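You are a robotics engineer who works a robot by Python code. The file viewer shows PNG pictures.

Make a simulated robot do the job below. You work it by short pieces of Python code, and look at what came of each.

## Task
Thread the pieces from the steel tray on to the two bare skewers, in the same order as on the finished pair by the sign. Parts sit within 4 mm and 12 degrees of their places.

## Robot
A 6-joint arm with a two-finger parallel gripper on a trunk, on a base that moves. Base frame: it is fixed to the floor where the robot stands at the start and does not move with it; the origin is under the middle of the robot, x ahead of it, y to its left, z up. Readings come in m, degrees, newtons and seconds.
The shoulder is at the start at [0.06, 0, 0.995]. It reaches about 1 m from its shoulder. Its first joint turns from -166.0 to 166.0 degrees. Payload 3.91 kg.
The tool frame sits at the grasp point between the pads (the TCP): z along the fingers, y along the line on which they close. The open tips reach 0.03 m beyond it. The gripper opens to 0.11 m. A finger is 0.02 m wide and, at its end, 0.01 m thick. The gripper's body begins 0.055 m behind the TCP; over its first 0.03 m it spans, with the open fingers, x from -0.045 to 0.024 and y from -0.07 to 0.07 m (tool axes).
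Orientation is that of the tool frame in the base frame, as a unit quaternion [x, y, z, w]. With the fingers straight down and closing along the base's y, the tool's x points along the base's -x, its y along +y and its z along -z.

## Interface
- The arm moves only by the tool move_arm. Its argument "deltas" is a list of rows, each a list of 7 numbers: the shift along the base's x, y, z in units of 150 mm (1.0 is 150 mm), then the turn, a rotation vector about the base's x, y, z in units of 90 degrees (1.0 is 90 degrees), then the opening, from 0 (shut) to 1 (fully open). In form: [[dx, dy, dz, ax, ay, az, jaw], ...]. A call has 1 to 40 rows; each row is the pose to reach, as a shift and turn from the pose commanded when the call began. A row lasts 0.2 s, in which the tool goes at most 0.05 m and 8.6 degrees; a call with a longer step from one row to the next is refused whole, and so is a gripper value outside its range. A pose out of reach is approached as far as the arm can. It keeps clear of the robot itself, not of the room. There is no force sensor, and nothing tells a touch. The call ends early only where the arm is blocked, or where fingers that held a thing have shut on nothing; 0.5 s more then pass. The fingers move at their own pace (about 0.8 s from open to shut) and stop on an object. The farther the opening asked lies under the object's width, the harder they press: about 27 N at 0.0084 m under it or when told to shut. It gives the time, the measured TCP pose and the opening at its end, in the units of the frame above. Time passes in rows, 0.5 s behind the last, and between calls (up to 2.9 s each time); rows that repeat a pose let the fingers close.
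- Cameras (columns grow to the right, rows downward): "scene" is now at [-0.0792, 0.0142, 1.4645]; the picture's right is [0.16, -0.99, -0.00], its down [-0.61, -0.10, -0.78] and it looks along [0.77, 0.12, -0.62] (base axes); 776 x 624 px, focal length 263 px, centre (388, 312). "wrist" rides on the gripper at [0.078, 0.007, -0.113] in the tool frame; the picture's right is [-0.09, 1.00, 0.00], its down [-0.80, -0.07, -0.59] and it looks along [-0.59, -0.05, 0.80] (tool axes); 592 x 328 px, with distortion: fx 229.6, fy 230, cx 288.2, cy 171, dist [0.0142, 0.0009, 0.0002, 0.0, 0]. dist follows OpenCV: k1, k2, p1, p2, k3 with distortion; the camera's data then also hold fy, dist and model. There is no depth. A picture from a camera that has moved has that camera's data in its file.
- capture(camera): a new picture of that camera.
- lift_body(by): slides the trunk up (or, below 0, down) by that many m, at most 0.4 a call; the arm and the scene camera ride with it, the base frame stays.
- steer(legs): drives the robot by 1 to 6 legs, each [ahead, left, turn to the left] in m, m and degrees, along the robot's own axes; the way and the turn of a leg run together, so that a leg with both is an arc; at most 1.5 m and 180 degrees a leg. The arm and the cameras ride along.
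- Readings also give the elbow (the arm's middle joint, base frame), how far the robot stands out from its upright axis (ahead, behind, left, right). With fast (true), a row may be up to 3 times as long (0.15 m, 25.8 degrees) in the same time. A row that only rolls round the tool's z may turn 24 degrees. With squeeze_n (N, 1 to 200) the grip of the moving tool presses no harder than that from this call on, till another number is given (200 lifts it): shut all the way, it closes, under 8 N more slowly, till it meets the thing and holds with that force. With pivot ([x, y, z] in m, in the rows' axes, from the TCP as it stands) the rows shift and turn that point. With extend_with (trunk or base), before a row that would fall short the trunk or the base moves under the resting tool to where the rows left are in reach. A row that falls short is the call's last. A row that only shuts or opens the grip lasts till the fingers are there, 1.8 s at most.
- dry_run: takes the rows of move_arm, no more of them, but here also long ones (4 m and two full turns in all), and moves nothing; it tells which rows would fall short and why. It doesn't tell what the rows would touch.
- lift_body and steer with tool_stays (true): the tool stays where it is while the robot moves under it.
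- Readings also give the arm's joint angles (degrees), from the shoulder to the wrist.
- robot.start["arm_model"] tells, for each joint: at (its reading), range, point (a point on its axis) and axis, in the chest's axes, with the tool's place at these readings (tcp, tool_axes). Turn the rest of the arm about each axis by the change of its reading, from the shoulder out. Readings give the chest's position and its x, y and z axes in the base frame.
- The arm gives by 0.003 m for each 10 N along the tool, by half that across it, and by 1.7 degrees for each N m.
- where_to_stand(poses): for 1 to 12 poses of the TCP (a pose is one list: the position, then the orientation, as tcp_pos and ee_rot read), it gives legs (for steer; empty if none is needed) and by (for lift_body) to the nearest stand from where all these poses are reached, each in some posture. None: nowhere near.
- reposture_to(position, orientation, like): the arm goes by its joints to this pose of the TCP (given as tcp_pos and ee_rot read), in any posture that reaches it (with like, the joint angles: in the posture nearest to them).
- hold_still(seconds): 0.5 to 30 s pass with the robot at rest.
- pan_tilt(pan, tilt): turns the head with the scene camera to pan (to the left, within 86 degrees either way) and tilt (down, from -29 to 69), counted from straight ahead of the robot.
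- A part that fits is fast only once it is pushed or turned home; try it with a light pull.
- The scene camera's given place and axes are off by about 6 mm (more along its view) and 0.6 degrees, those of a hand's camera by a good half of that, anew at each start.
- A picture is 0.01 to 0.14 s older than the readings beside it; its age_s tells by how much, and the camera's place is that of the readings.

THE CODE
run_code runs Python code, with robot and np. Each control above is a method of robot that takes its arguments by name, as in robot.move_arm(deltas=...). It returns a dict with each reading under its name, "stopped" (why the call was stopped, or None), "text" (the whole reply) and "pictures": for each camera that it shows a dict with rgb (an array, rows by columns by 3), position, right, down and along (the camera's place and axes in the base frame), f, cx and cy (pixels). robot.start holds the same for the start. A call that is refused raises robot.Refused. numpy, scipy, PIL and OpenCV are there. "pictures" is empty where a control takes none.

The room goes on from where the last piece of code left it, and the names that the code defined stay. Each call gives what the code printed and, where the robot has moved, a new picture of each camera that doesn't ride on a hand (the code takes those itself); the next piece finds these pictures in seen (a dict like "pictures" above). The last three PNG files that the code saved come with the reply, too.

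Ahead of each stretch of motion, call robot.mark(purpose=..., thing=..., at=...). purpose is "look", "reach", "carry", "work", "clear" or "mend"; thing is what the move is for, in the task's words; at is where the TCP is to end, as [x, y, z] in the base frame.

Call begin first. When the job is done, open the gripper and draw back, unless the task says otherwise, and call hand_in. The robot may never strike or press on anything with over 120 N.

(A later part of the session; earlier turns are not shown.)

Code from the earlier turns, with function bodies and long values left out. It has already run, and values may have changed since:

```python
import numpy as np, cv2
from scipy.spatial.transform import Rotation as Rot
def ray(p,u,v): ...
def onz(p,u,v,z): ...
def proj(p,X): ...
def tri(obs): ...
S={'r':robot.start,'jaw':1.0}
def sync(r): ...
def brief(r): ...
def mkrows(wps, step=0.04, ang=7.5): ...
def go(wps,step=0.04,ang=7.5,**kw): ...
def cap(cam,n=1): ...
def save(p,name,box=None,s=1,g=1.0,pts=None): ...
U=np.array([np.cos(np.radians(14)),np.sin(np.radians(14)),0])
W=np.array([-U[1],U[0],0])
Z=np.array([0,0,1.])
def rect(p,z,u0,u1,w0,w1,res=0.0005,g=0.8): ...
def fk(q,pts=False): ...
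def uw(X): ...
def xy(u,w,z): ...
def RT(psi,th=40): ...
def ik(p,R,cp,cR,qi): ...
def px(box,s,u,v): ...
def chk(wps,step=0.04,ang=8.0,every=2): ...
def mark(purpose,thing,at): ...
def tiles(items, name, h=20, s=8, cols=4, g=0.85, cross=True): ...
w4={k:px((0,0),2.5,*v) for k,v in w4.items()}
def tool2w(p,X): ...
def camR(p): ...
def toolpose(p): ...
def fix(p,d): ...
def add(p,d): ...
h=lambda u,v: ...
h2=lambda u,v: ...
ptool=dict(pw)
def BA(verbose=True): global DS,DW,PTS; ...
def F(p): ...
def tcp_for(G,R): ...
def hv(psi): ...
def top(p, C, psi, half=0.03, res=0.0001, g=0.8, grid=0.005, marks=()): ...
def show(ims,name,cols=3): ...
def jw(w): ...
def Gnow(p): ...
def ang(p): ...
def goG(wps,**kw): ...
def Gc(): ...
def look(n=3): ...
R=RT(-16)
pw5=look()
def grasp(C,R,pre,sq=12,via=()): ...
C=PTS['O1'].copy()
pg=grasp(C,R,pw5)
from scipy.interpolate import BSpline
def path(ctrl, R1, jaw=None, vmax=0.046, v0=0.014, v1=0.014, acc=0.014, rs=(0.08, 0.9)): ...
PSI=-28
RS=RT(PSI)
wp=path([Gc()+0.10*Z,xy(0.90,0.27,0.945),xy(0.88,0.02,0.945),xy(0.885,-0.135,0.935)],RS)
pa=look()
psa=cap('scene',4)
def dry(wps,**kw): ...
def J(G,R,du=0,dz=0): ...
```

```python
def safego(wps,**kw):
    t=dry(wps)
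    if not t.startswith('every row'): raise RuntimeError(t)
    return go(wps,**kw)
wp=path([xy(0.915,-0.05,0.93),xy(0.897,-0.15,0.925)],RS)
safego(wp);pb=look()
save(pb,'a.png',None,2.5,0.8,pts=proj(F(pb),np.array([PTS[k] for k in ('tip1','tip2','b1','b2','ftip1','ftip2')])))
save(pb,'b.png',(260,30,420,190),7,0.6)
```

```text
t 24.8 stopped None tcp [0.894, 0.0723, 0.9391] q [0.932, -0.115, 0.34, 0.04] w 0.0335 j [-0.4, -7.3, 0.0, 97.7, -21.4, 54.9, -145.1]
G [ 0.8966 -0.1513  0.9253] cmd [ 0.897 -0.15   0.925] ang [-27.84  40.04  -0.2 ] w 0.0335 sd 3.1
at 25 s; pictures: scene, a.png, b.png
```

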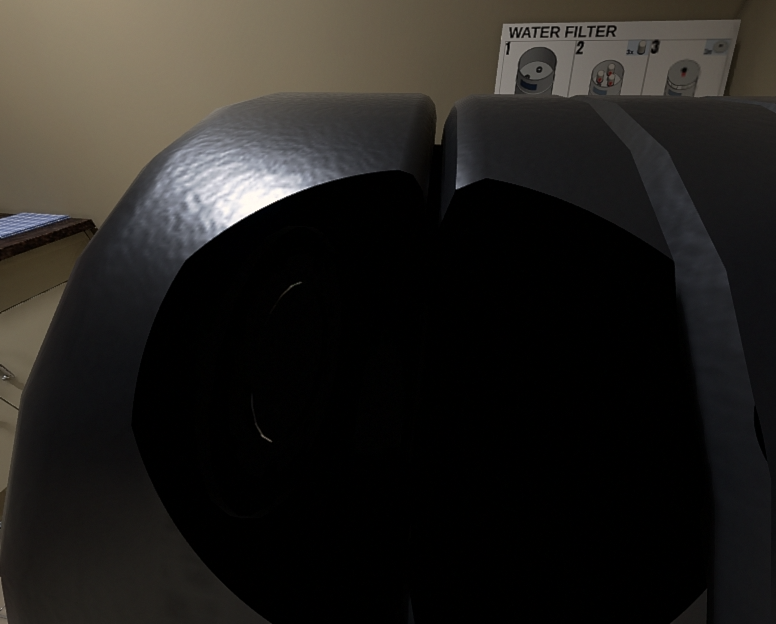

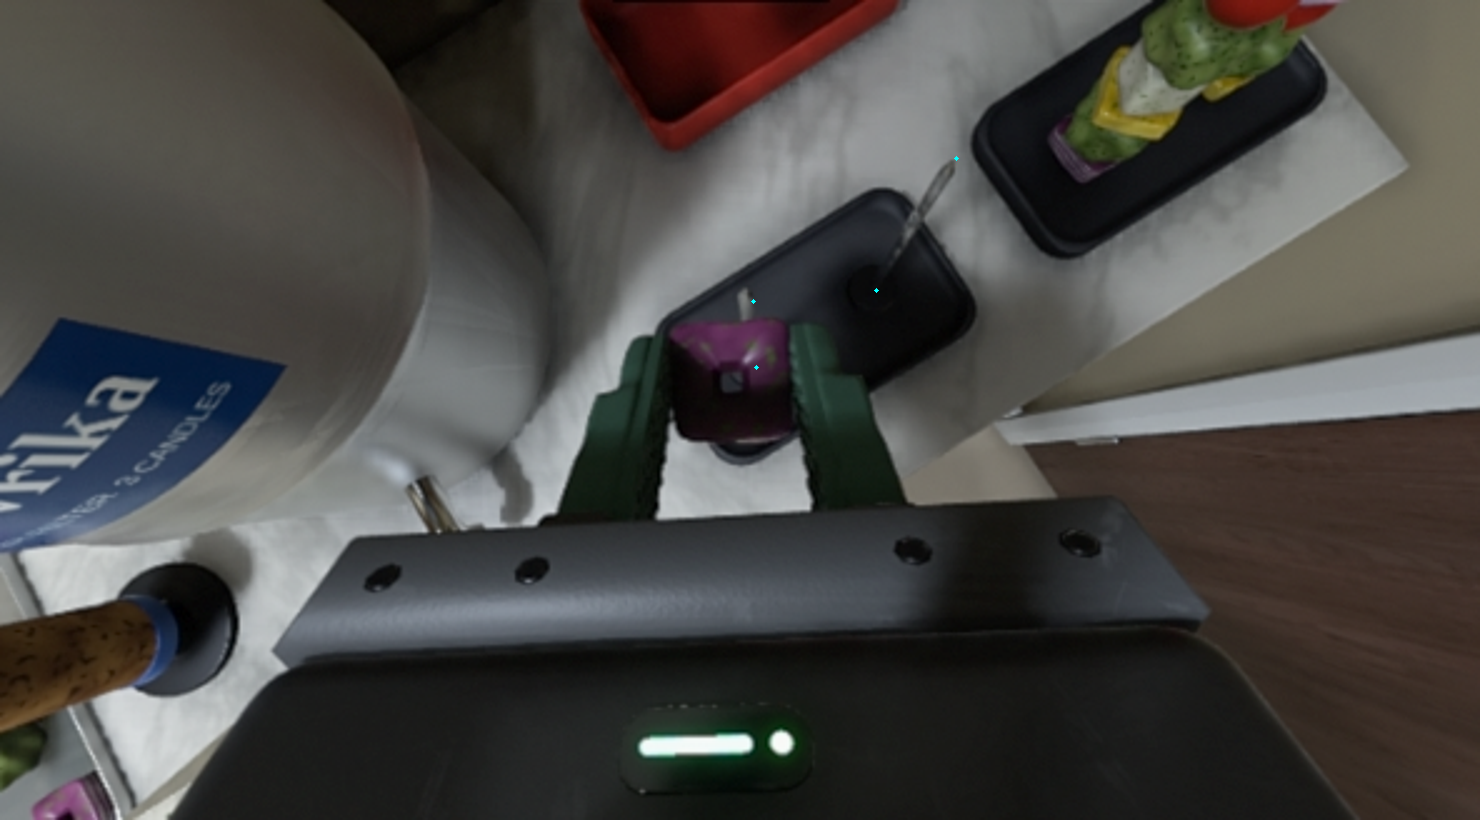

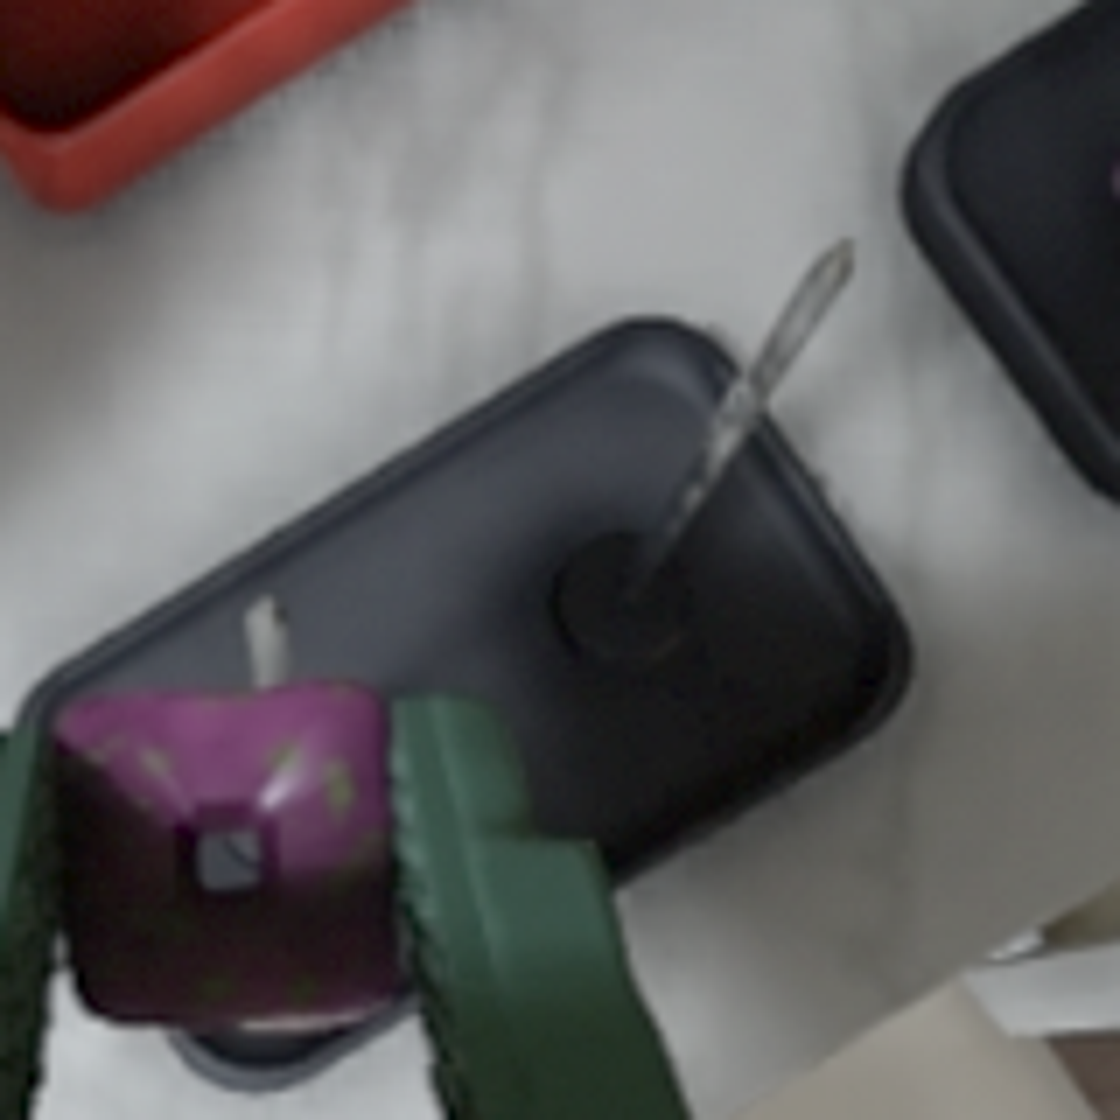

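```python
a_=lambda u,v:px((320,0),6,u,v); b_=lambda u,v:px((260,30),7,u,v)
add(pa,{'tip1':a_(586,197),'b1':a_(309,564),'b2':a_(595,392),'G2':h(176,609),'G3':h(88,708),'O2':h(265,663),'oc':a_(1091,151)})
add(pb,{'tip1':b_(266,598),'tip2':b_(850,240),'b2':b_(626,596),'cFR':h(1408,165),'oc':h(1081,183)})
add(pw5,{'cBL':h(36,94),'G1':h(735,199),'Y2':h(1002,208),'Y1':h(495,327),'G2':h(1124,382),'O2':h(1235,529),'O1':h(739,394)})
BA()
```

```text
{'O2': (-0.3, 0.5), 'G2': (-0.1, 0.0), 'Y2': (0.2, -0.1), 'G3': (0.0, 0.1), 'G4': (0.0, 0.0), 'T2': (0.2, 0.1), 'P2': (0.1, 0.0), 'P1': (-0.2, 0.2), 'T1': (0.2, -0.1), 'G1': (0.1, 0.0), 'cFL': (-0.1, -0.1), 'sgB': (-0.4, -0.0), 'sgF': (0.2, -0.3), 'sgT': (0.1, -0.1)} [ 0.0553  0.0223 -0.1206 -0.0412  0.1088  0.0576]
{'G1': (0.1, -0.0), 'Y2': (0.1, -0.1), 'Y1': (-0.2, 0.0), 'O1': (0.0, 0.2), 'P1': (-0.1, 0.1), 'O2': (-0.0, 0.0), 'G2': (-0.2, 0.2), 'cBL': (-0.1, -0.3), 'sgB': (-0.4, -0.2), 'sgF': (-0.1, -0.1), 'sgT': (0.1, -0.1)} [-0.4919 -0.1771  0.0719  0.318  -1.1052 -0.1602]
{'G1': (-0.2, 0.1), 'Y2': (0.1, -0.3), 'Y1': (0.0, 0.1), 'O1': (0.2, -0.3), 'P1': (0.0, 0.0), 'O2': (-0.1, 0.3), 'G2': (0.0, -0.1), 'T1': (0.1, -0.1), 'cBL': (0.2, 0.2), 'sgB': (0.0, 0.2), 'sgF': (0.0, -0.2)} [ 0.438  -0.0167  0.1519 -0.0912  0.8008 -0.0578]
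{'O2': (0.2, 0.2), 'G2': (-0.0, 0.3), 'Y2': (-0.2, 0.2), 'G3': (0.0, 0.0), 'G4': (0.0, 0.0), 'T2': (0.4, 0.2), 'P2': (0.2, 0.1), 'P1': (-0.1, 0.1), 'G1': (0.3, -0.0), 'O1': (0.1, 0.1), 'Y1': (0.1, -0.3), 'tip1': (0.1, -0.2), 'tip2': (-0.3, 0.4), 'b1': (0.1, 0.0), 'b2': (0.1, 0.3), 'cFR': (-0.5, -1.1), 'cFL': (-1.1, -0.3), 'cBL': (0.2, -0.3)} [-0.0307  0.0021  0.1872  0.1625 -0.4805 -0.0698]
{'cFL': (-0.5, 0.1), 'cFR': (0.2, 0.1), 'ftip1': (0.1, 0.2), 'ftip2': (-0.0, -0.1)} [-0.0884  0.0943  0.26   -0.1004 -0.1858  0.0088]
{'tip1': (-0.0, -0.1), 'tip2': (0.0, -0.1), 'b1': (-0.3, 0.2), 'b2': (-0.2, 0.2), 'ftip1': (0.1, 0.2), 'ftip2': (-0.0, -0.1), 'cFR': (0.3, 0.0)} [-0.047   0.0625 -0.1    -0.2481  0.1277  0.0099]
{'tip1': (0.3, 0.1), 'tip2': (-0.0, 0.0), 'b1': (0.1, -0.3), 'b2': (-0.0, -0.4), 'ftip1': (-0.1, 0.0), 'cFR': (0.5, 0.2), 'cFL': (-0.3, -0.0), 'cBL': (0.0, 0.2)} [ 0.0753 -0.0307 -0.0757  0.1312  0.3689 -0.0246]
{'tip1': (-0.1, -0.0), 'b1': (0.1, -0.1), 'b2': (0.3, 0.1), 'G2': (-0.0, 0.0), 'G3': (0.1, 0.1), 'O2': (0.0, 0.2), 'oc': (-0.0, -0.0)} [ 0.1887  0.2065 -0.1092 -0.2677  0.2956 -0.1524]
{'tip1': (0.0, 0.1), 'tip2': (0.0, -0.1), 'b2': (-0.3, -0.2), 'cFR': (0.2, 0.2), 'oc': (0.0, 0.0)} [ 0.0537  0.0291 -0.1221  0.02    0.1794  0.2468]
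{'cBL': (-0.1, 0.0), 'G1': (0.1, -0.1), 'Y2': (-0.1, 0.1), 'Y1': (0.1, -0.0), 'G2': (0.0, -0.0), 'O2': (0.0, -0.1), 'O1': (-0.2, 0.1)} [-0.1652  0.0416 -0.0679  0.0136 -0.3483 -0.1219]
fingers [[-0.3, -0.5], [0.5, -0.3], [-0.2, -0.0], [-0.4, 0.1], [0.2, -0.2], [-0.2, 0.1], [0.2, -0.5], [0.0, 0.0]]
DW [-0.7631 -2.4678 -0.2886  1.459  -8.3277 -7.8169] [0.319  0.4532 1.7637 1.605  0.9283 1.1826]
DS [-0.2578  3.7229  3.1139  4.9427  2.6943 -9.9429] [0.0092 0.0004]
G1 [1.0533 0.4079 0.7648] [0.9 0.4 2.3]
G2 [0.9612 0.3212 0.7658] [0.6 0.4 1.8]
G3 [0.9367 0.3902 0.767 ] [0.8 1.1 2.1]
G4 [0.9134 0.4611 0.7682] [1.4 2.8 4.6]
O1 [0.9969 0.427  0.7541] [0.7 0.4 2.9]
O2 [0.9083 0.3002 0.7533] [0.6 0.4 1.8]
P1 [0.9822 0.4856 0.7635] [0.7 0.6 2.3]
P2 [0.9475 0.5317 0.765 ] [1.7 4.1 5.2]
T1 [0.9899 0.5466 0.7617] [0.7 1.4 3. ]
T2 [0.902  0.5264 0.7634] [1.1 3.3 4.5]
Y1 [1.0455 0.4958 0.7539] [0.9 0.9 2.9]
Y2 [1.0253 0.3271 0.7518] [0.7 0.5 2. ]
b1 [ 0.925  -0.1718  0.7564] [1.1 0.7 2.3]
b2 [ 0.9247 -0.2514  0.7567] [1.  0.8 2.2]
cBL [1.1981 0.6415 0.7375] [1.1 1.2 1.9]
cFL [0.8112 0.6344 0.7375] [0.8 1.2 2. ]
cFR [ 0.8286 -0.5388  0.7366] [1.2 1.3 2. ]
ftip1 [ 0.9282 -0.3893  0.8916] [3.7 1.9 2.5]
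ftip2 [ 0.9267 -0.4671  0.8912] [4.7 2.9 2.7]
oc [ 0.9133 -0.3761  0.7575] [1.4 2.4 3.3]
sgB [0.9084 0.1931 0.7382] [0.7 0.7 1.9]
sgF [0.8604 0.192  0.7379] [0.7 0.7 2. ]
sgT [0.8851 0.1902 0.8214] [0.8 0.7 2. ]
tip1 [ 0.9251 -0.1722  0.8904] [0.7 0.5 1.9]
tip2 [ 0.9245 -0.2514  0.8913] [0.9 0.8 2. ]
at 25 s; pictures: none, as the robot has not moved
```

```python
def blob(p,uv,r=7,bright=True,frac=0.5):
    u0,v0=int(round(uv[0])),int(round(uv[1]));a=p['rgb'][v0-r:v0+r+1,u0-r:u0+r+1].astype(float)
    a=a.min(2) if bright else -a.max(2)
    a=cv2.resize(a,None,fx=8,fy=8,interpolation=cv2.INTER_CUBIC);m=a>a.max()-(a.max()-np.percentile(a,25))*frac
    n,lab=cv2.connectedComponents(m.astype(np.uint8));m=lab==lab.flat[a.argmax()];ys,xs=np.nonzero(m)
    return np.array([u0-r+(xs.mean()+.5)/8-.5,v0-r+(ys.mean()+.5)/8-.5]),(np.ptp(xs)/8,np.ptp(ys)/8)
for p in (pg,pa,pb): print(blob(p,(292,152)))
huv=blob(pa,(292,152))[0]
ZT=0.891;ZB=0.7565;ZF=0.741
H=onz(F(pb),*huv,Gnow(pb)[2]-0.011);hoff=H-Gnow(pb);print('hole off',hoff@hv(PSI)[0],hoff@hv(PSI)[1])
T=onz(F(pb),*b_(266,598),ZT);d=T-H;print(uw(d))
Gt=Gc()+d;Gt[2]=ZT+0.018+0.004
goG([(Gt+0.002*Z-0.15*d*[1,1,0],RS,None,0.02),(Gt,RS,None)]);pc=look(4)
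Hc=onz(F(pc),*huv,Gnow(pc)[2]-0.011);Hc[2]=ZT
show([top(pc,Hc,PSI,half=0.012,res=0.00003,g=0.5,grid=0.002)],'a.png');save(pc,'b.png',(230,40,430,200),6,0.6,pts=proj(F(pc),np.array([PTS[k] for k in ('tip1','tip2','b1','b2')])))
```

```text
(array([292.3905, 152.5314]), (np.float64(8.125), np.float64(7.375)))
(array([292.1779, 152.6165]), (np.float64(8.25), np.float64(7.75)))
(array([298.0014, 145.0782]), (np.float64(3.125), np.float64(1.125)))
hole off 0.0004861313823140008 0.00019483669884345486
[ 0.0279 -0.0207 -0.0233]
t 25.9 stopped None tcp [0.9273, 0.0594, 0.9283] q [0.933, -0.114, 0.339, 0.039] w 0.0335 j [3.6, -2.6, 0.0, 95.7, -19.4, 51.0, -148.5]
G [ 0.9253 -0.1739  0.9139] cmd [ 0.9249 -0.1707  0.913 ] ang [-27.95  40.06  -0.27] w 0.0335 sd 2.0
at 26 s; pictures: scene, a.png, b.png
```

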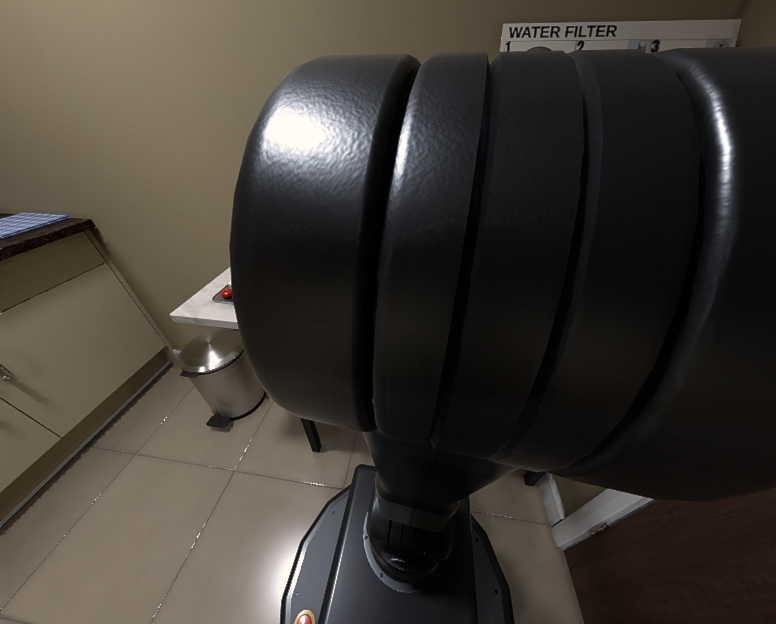

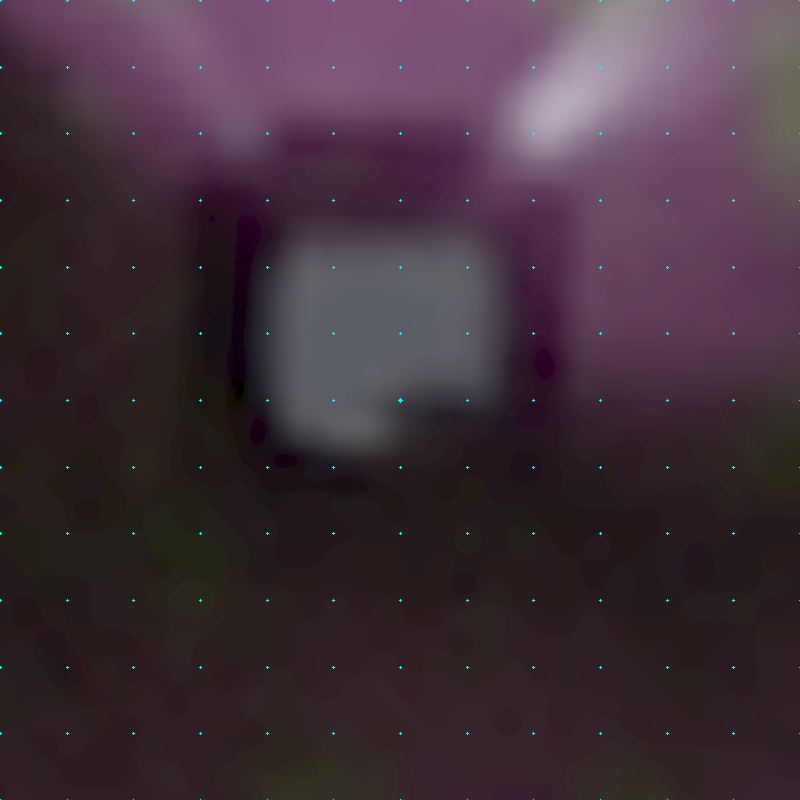

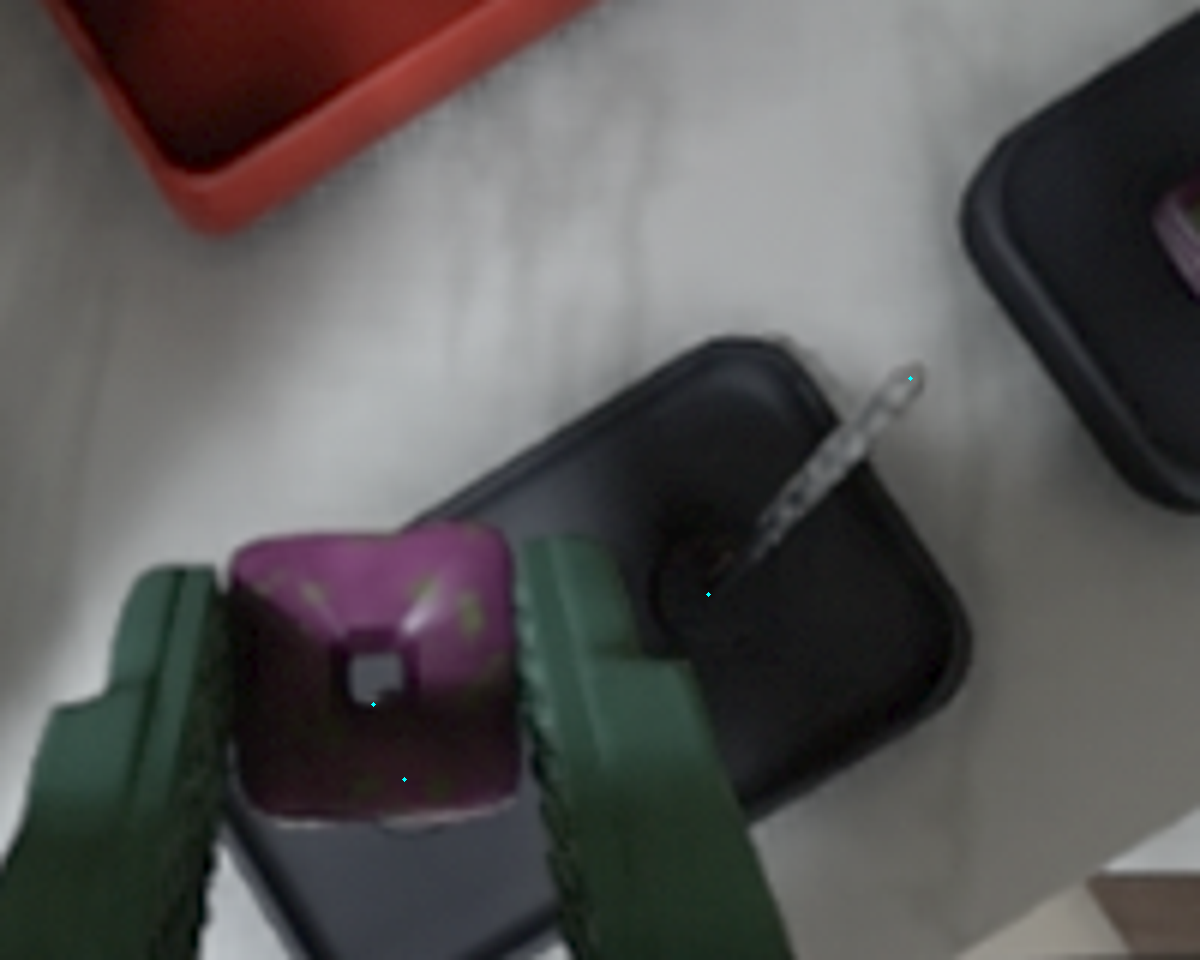

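```python
REF={1:dict(p=pc,G=Gc().copy(),hoff=hoff.copy())}
G0=Gc().copy()
goG([(G0-0.016*Z,RS,None,0.006),(G0-0.04*Z,RS,None,0.012)]);pd_=look()
save(pd_,'b.png',(230,40,430,200),6,0.6,pts=proj(F(pd_),np.array([PTS[k] for k in ('tip1','tip2','b1','b2')])))
```

```text
t 27.3 stopped None tcp [0.9264, 0.059, 0.8888] q [0.933, -0.114, 0.339, 0.039] w 0.0335 j [3.8, -1.5, 0.0, 101.5, -21.5, 44.5, -145.4]
G [ 0.9241 -0.1725  0.8732] cmd [ 0.9249 -0.1707  0.873 ] ang [-27.93  40.01  -0.2 ] w 0.0335 sd 2.1
at 27 s; pictures: scene, b.png
```

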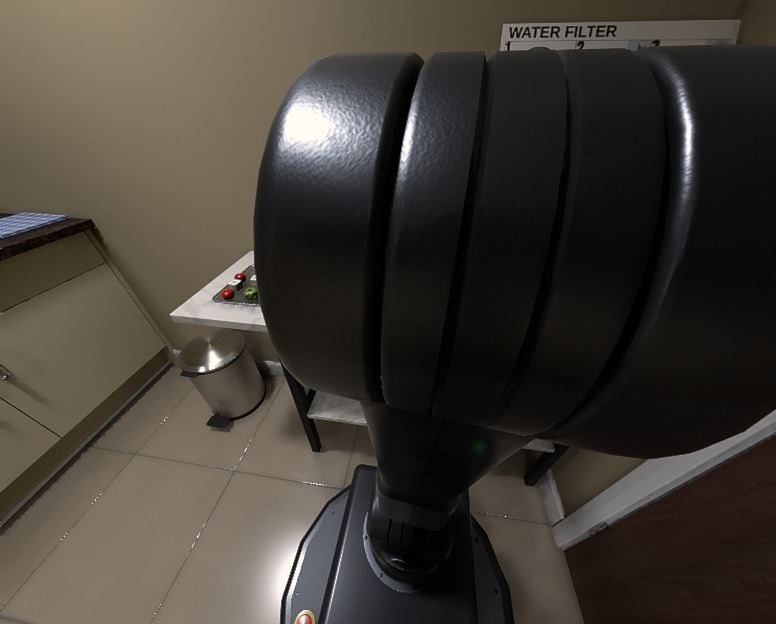

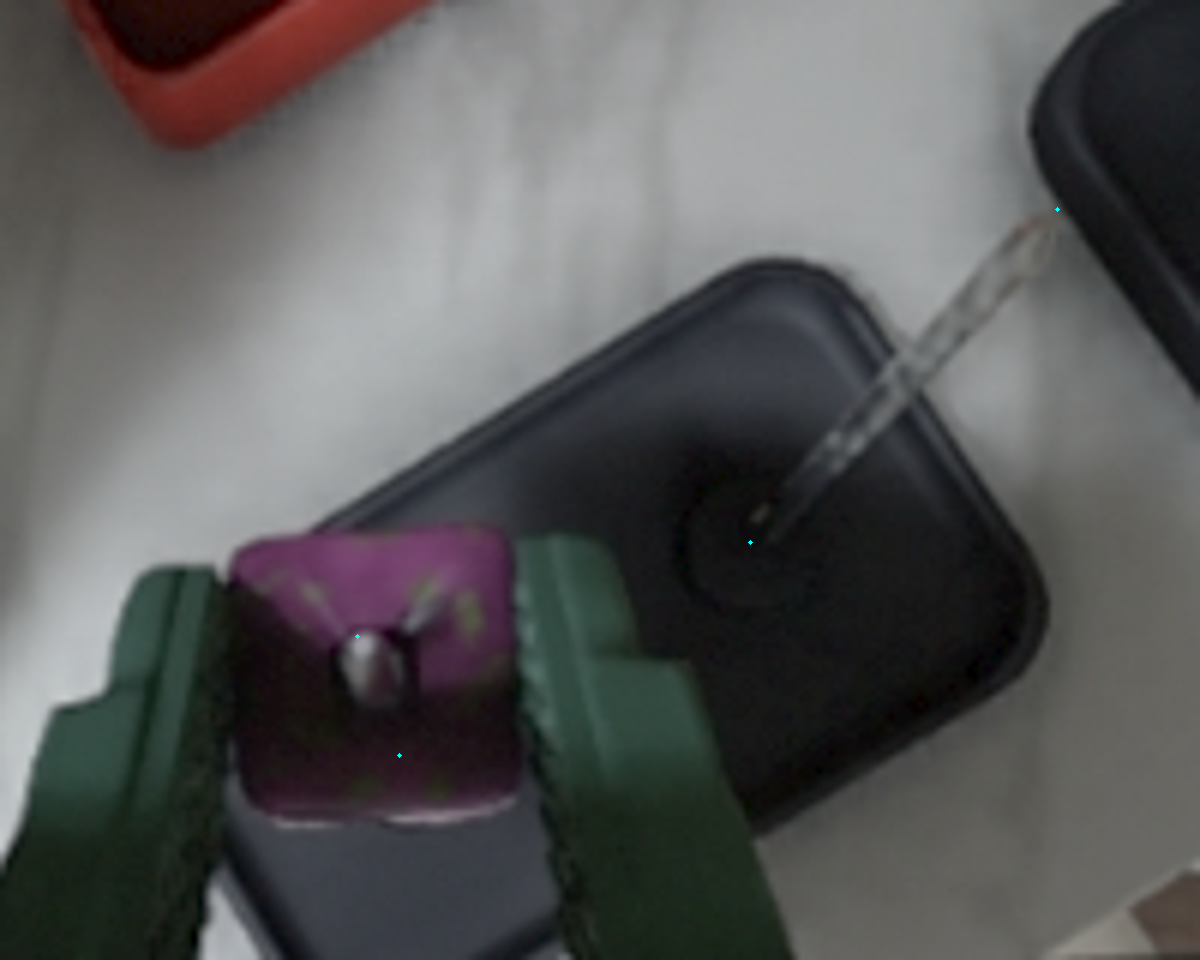

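```python
def atz(G,z): return np.r_[G[:2],z]
goG([(atz(G0,0.785),RS,None,0.03),(atz(G0,0.7745),RS,None,0.006)]);pe=look()
save(pe,'b.png',(200,20,460,200),5,0.6,pts=proj(F(pe),np.array([PTS[k] for k in ('tip1','tip2','b1','b2')])))
```

```text
t 28.6 stopped None tcp [0.928, 0.0592, 0.789] q [0.933, -0.115, 0.339, 0.04] w 0.0335 j [5.1, 4.7, 0.0, 115.2, -33.5, 26.1, -131.5]
G [ 0.9263 -0.1728  0.7751] cmd [ 0.9249 -0.1707  0.7745] ang [-28.    40.01  -0.24] w 0.0335 sd 2.9
at 29 s; pictures: scene, b.png
```

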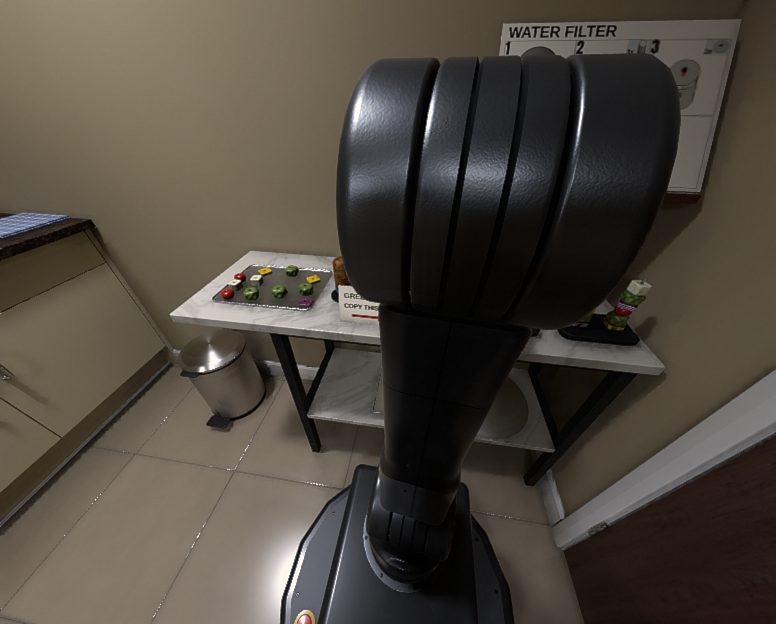

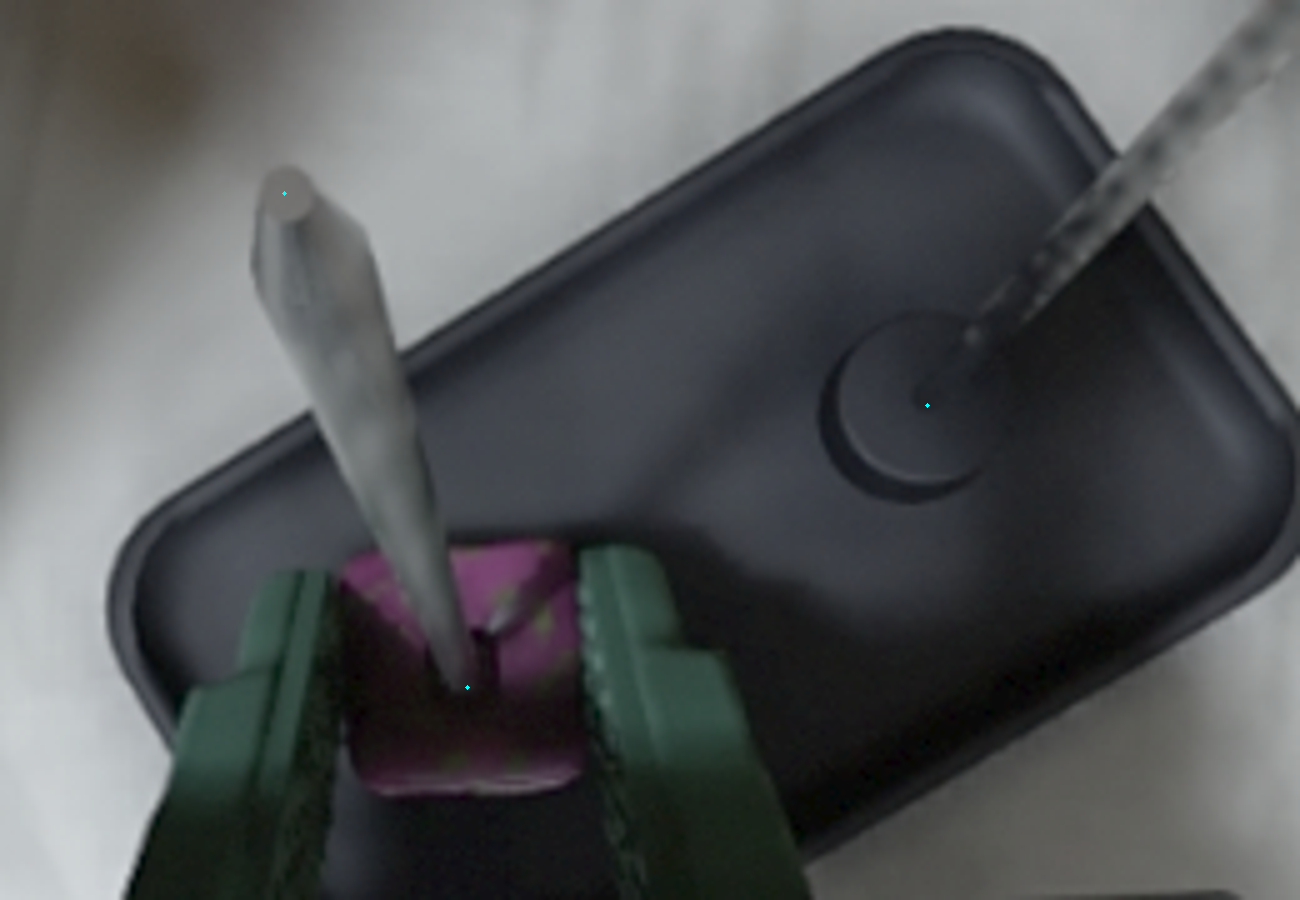

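```python
def release(thing,w):
    mark('clear',thing,S['p']);go([(None,None,jw(w))]);return look()
def to_piece(k,psi,w,thing,dz=0.03,th=40,side=None):
    R=RT(psi,th);C=atz(PTS[k],0.759);G=Gc();h_,l_=hv(PSI)
    ctrl=[G-0.03*h_+0.04*Z]
    if G@W<-0.21:
        # rise above the left skewer's tip before crossing it
        ctrl=([G-0.02*h_+0.04*Z] if G[2]<0.87 else [])+[atz(G-0.02*h_,0.935),xy(0.92,-0.16,0.93)]
    elif G[2]<0.85: ctrl+=[atz(G-0.03*h_,0.905)]
    else: ctrl=[atz(G-0.02*h_,0.93)]
    ctrl+=[xy(0.92,-0.05,0.915),xy(0.895,0.25,0.915),atz(C,0.89),C+dz*Z]
    wp=path(ctrl,R,jw(w),rs=(0.35,0.92))
    mark('reach',thing,tcp_for(C,R));safego(wp);return R,look()
pr=release('onion piece',0.047)
show([top(p,atz(PTS['tip1'],0.77),PSI,half=0.03,g=0.6) for p in (pe,pr)],'c.png')
R,pp=to_piece('Y2',-46,0.047,'yellow piece')
psx=cap('scene',3);save(psx,'b.png',(455,255,675,385),5,0.7)
show([top(pp,PTS['Y2'],-46,half=0.04)],'a.png')
```

```text
t 29.3 stopped None tcp [0.9281, 0.0591, 0.7887] q [0.933, -0.114, 0.34, 0.038] w 0.0474 j [5.1, 4.7, 0.0, 115.2, -33.5, 26.1, -131.5]
G [ 0.9264 -0.1729  0.7747] cmd [ 0.9249 -0.1707  0.7745] ang [-28.    40.    -0.24] w 0.0474 sd 3.5
t 34.2 stopped None tcp [0.9057, 0.5708, 0.804] q [0.902, -0.259, 0.332, 0.093] w 0.0474 j [-52.8, 43.5, 0.0, 59.7, -39.9, 85.2, -74.8]
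G [1.0248 0.3249 0.7886] cmd [1.0253 0.3271 0.789 ] ang [-46.09  40.27  -0.15] w 0.0474 sd 1.0
at 34 s; pictures: scene, c.png, b.png, a.png
```

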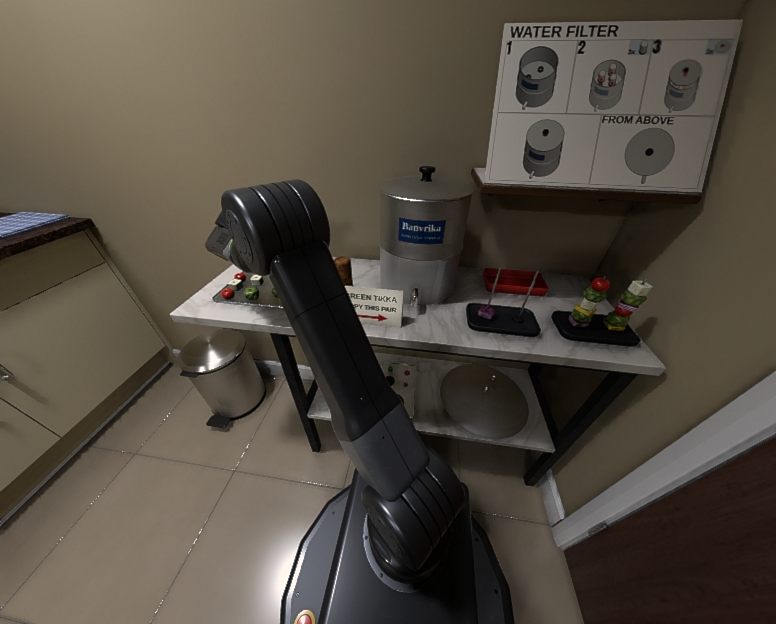

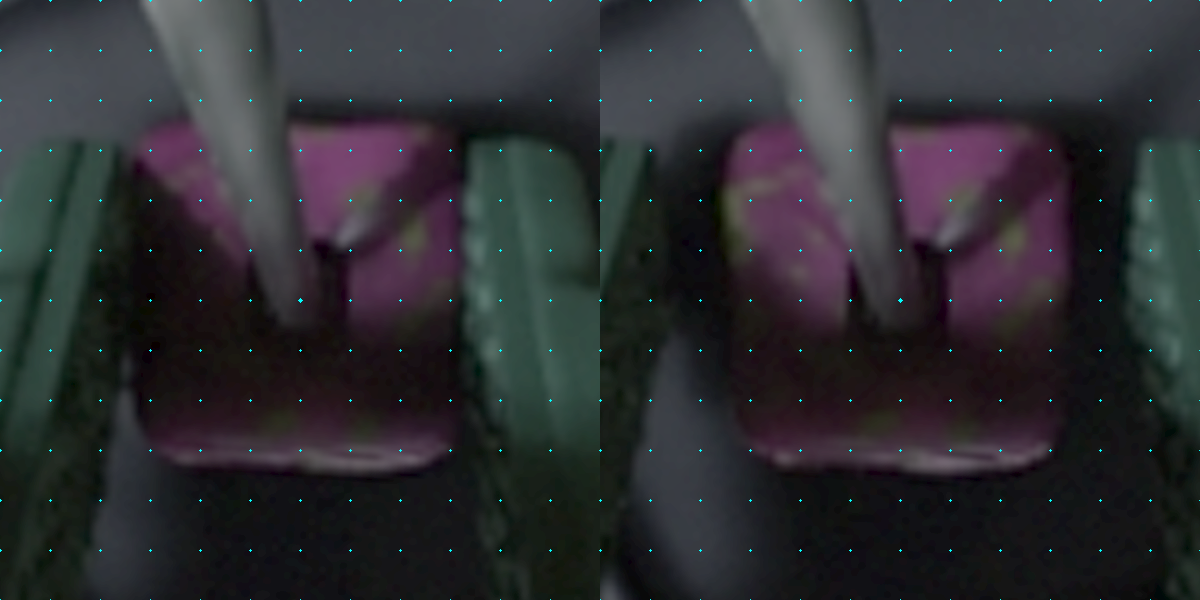

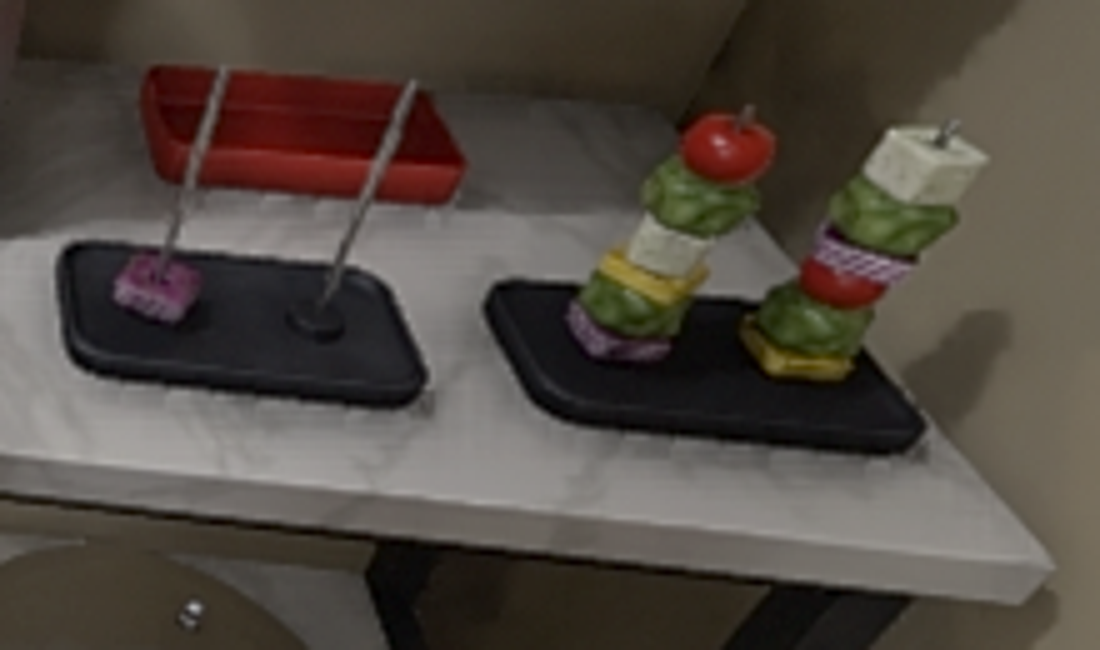

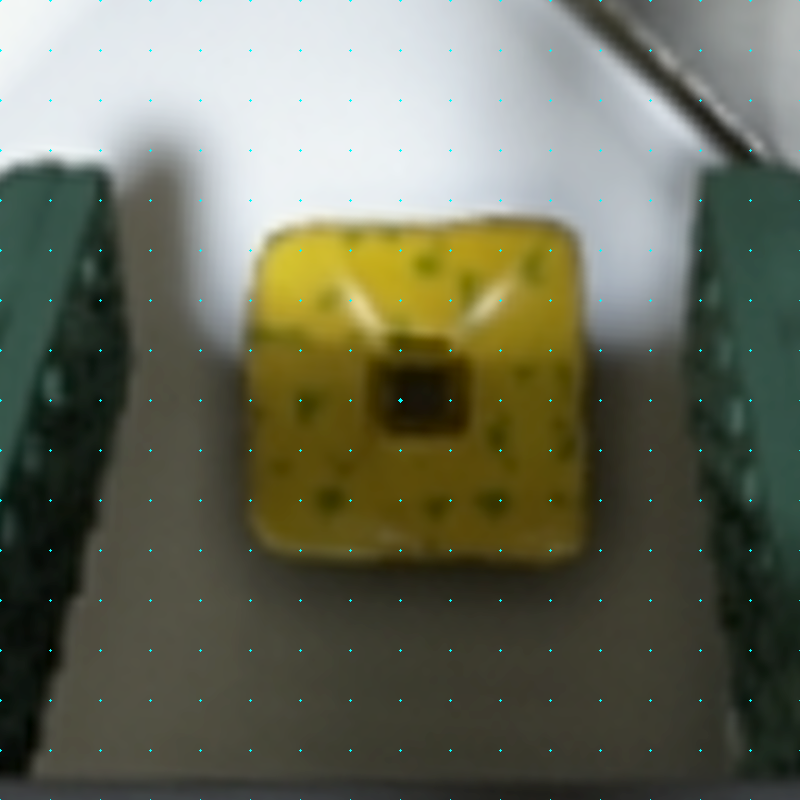

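```python
def grasp(k,psi,da,dl,pre,z=0.7585,sq=12,th=40,psi_new=None):
    h_,l_=hv(psi);C=atz(PTS[k]+da*h_+dl*l_+Gc()-Gnow(pre),z);R=RT(psi if psi_new is None else psi_new,th)
    goG([(atz(C,Gc()[2]-0.012),R,None,0.02),(C+0.004*Z,R,None,0.02),(C,R,None),(C,R,0.0)],squeeze_n=sq)
    return look()
SK={1:REF[1]['G'].copy(),2:REF[1]['G']+xy(-0.0004,-0.0795,0)}
def carry(s,thing,zseat,d=np.zeros(3),zh=0.914,R1=None):
    G=Gc();T=atz(SK[s]+d,zh);R1=R1 or RS
    ctrl=[atz(G,0.87),xy(0.895,0.25,0.925),xy(0.915,-0.03,0.925),atz(T,0.935)+0.02*W,T]
    mark('carry',thing+(' to the left skewer' if s==1 else ' to the right skewer'),tcp_for(atz(T,zseat),R1))
    safego(path(ctrl,R1,v1=0.008));return look(4)
pg=grasp('Y2',-46,0.0012,-0.0018,pp,z=0.758)
assert 0.030<pg['w']<0.036
ph=carry(2,'yellow piece',0.7735)
def holeview(p,dz,z,half=0.012,res=0.00004,g=0.55,off=np.zeros(3)):
    return top(p,atz(Gnow(p)+off,Gnow(p)[2]+dz if z is None else z),ang(p)[0],half=half,res=res,g=g,grid=0.002)
show([holeview(pg,-0.012,None),holeview(ph,-0.012,None)],'a.png')
save(ph,'b.png',None,2.5,0.6,pts=proj(F(ph),np.array([PTS[k] for k in ('tip1','tip2','b1','b2','ftip1')])))
```

```text
t 36.4 stopped None tcp [0.9052, 0.571, 0.7738] q [0.903, -0.26, 0.329, 0.095] w 0.0335 j [-52.8, 44.8, 0.0, 62.3, -40.0, 82.2, -72.4]
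G [1.0249 0.3247 0.7594] cmd [1.0254 0.3271 0.758 ] ang [-46.01  39.99   0.1 ] w 0.0335 sd 8.4
t 41.2 stopped None tcp [0.9445, -0.0172, 0.9285] q [0.932, -0.116, 0.342, 0.042] w 0.0335 j [17.5, 1.2, 0.0, 90.5, -8.9, 48.7, -166.2]
G [ 0.9248 -0.2524  0.9146] cmd [ 0.9245 -0.2502  0.914 ] ang [-28.2   40.32  -0.06] w 0.0335 sd 1.7
at 41 s; pictures: scene, a.png, b.png
```

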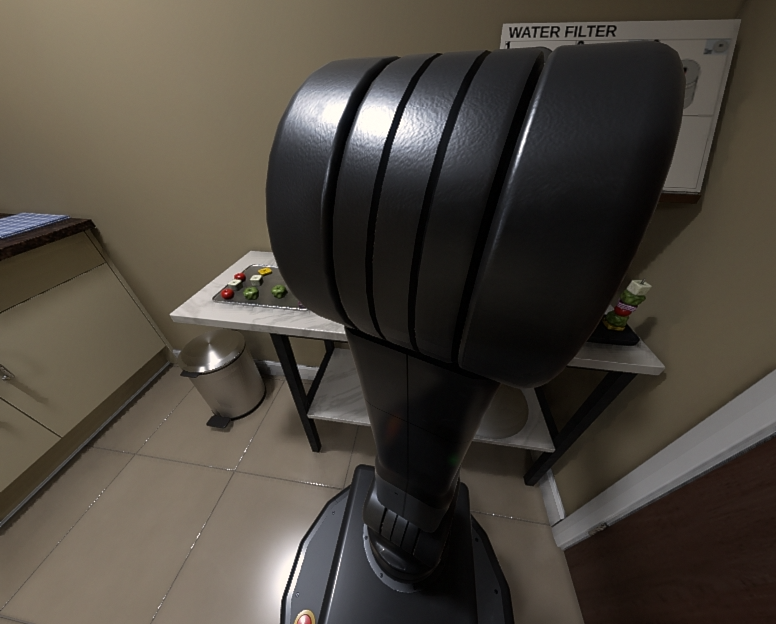

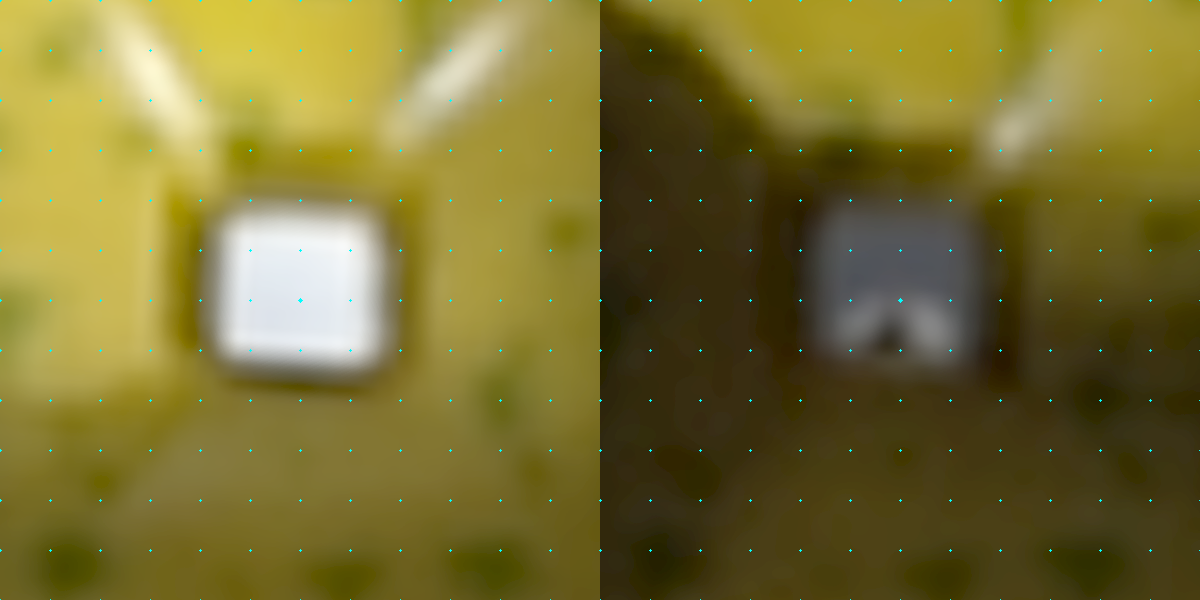

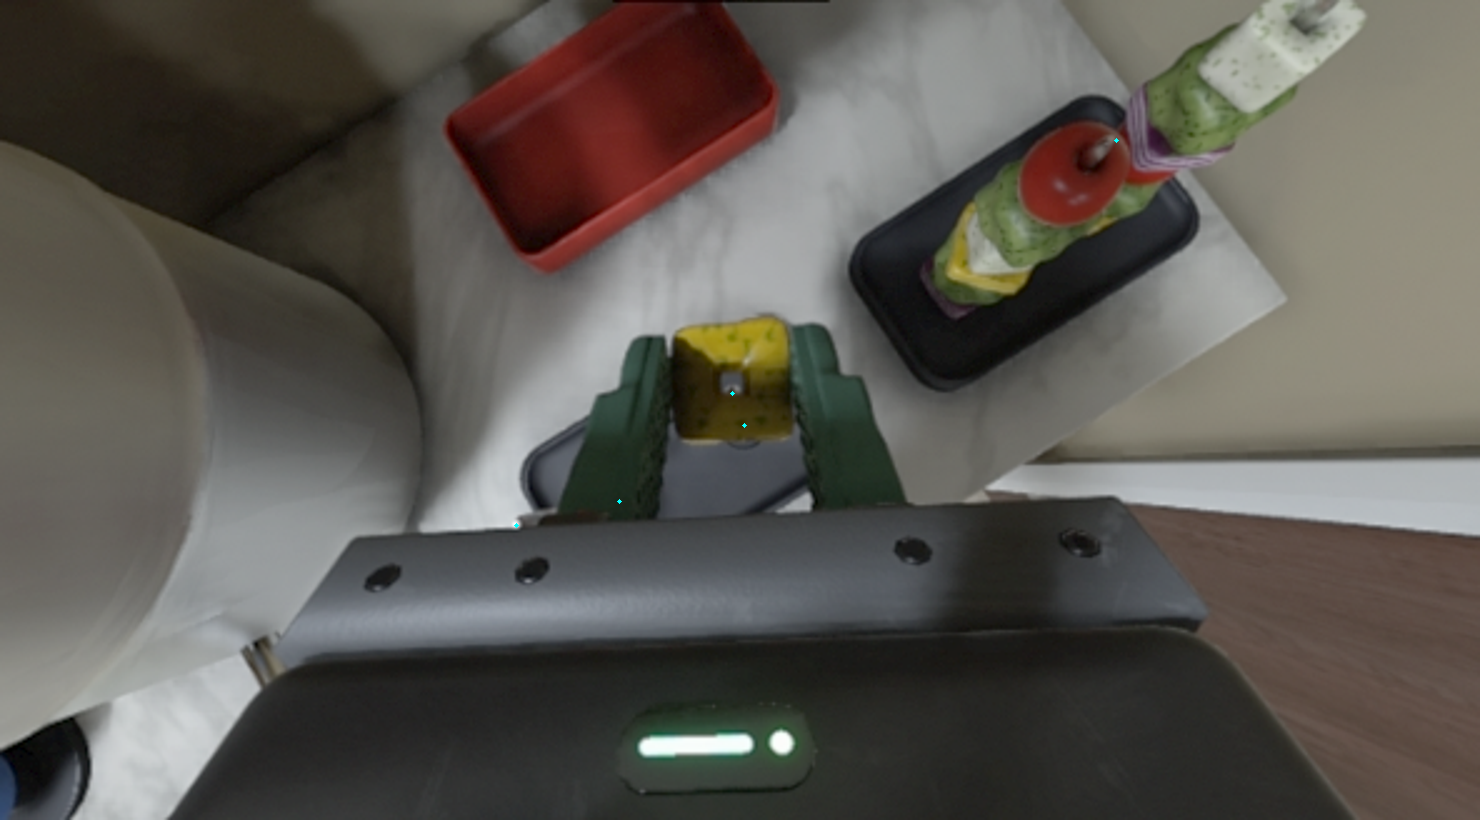

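```python
pt=fix(ptool,DW)
for uv in [(357,537),(275,652),(290,672),(170,818),(1115,497),(1208,612),(1200,630),(1357,818)]:
    o,d=ray(pt,*h(*uv));print(uv,o+d*(0.024-o[0])/d[0])
hS,lS=hv(PSI)
REF[2]=dict(p=ph,G=Gc().copy(),tip=np.array([0.0002,0.0008]));REF[1]['tip']=np.array([0.0003,-0.0001])
G0=Gc()+0.0006*lS
safego([(G0-0.016*Z,RS,None,0.006),(atz(G0,0.838),RS,None,0.02)].__class__([(tcp_for(G0-0.016*Z,RS),RS,None,0.006),(tcp_for(atz(G0,0.838),RS),RS,None,0.02)]));pd_=look()
save(pd_,'b.png',None,2.5,0.6,pts=proj(F(pd_),np.array([PTS[k] for k in ('tip1','tip2','b1','b2')])))
```

```text
(357, 537) [ 0.024  -0.0515 -0.0556]
(275, 652) [ 0.024  -0.0516 -0.0735]
(290, 672) [ 0.024  -0.048  -0.0762]
(170, 818) [ 0.024  -0.0502 -0.0903]
(1115, 497) [ 0.024   0.0525 -0.0557]
(1208, 612) [ 0.024   0.0526 -0.0734]
(1200, 630) [ 0.024   0.0505 -0.0754]
(1357, 818) [ 0.024   0.0515 -0.0922]
t 42.8 stopped None tcp [0.9454, -0.0175, 0.8533] q [0.931, -0.117, 0.343, 0.042] w 0.0335 j [17.5, 3.8, 0.0, 101.0, -11.4, 35.7, -162.8]
G [ 0.9253 -0.2527  0.8395] cmd [ 0.9248 -0.2497  0.838 ] ang [-28.21  40.44  -0.07] w 0.0335 sd 1.4
at 43 s; pictures: scene, b.png
```

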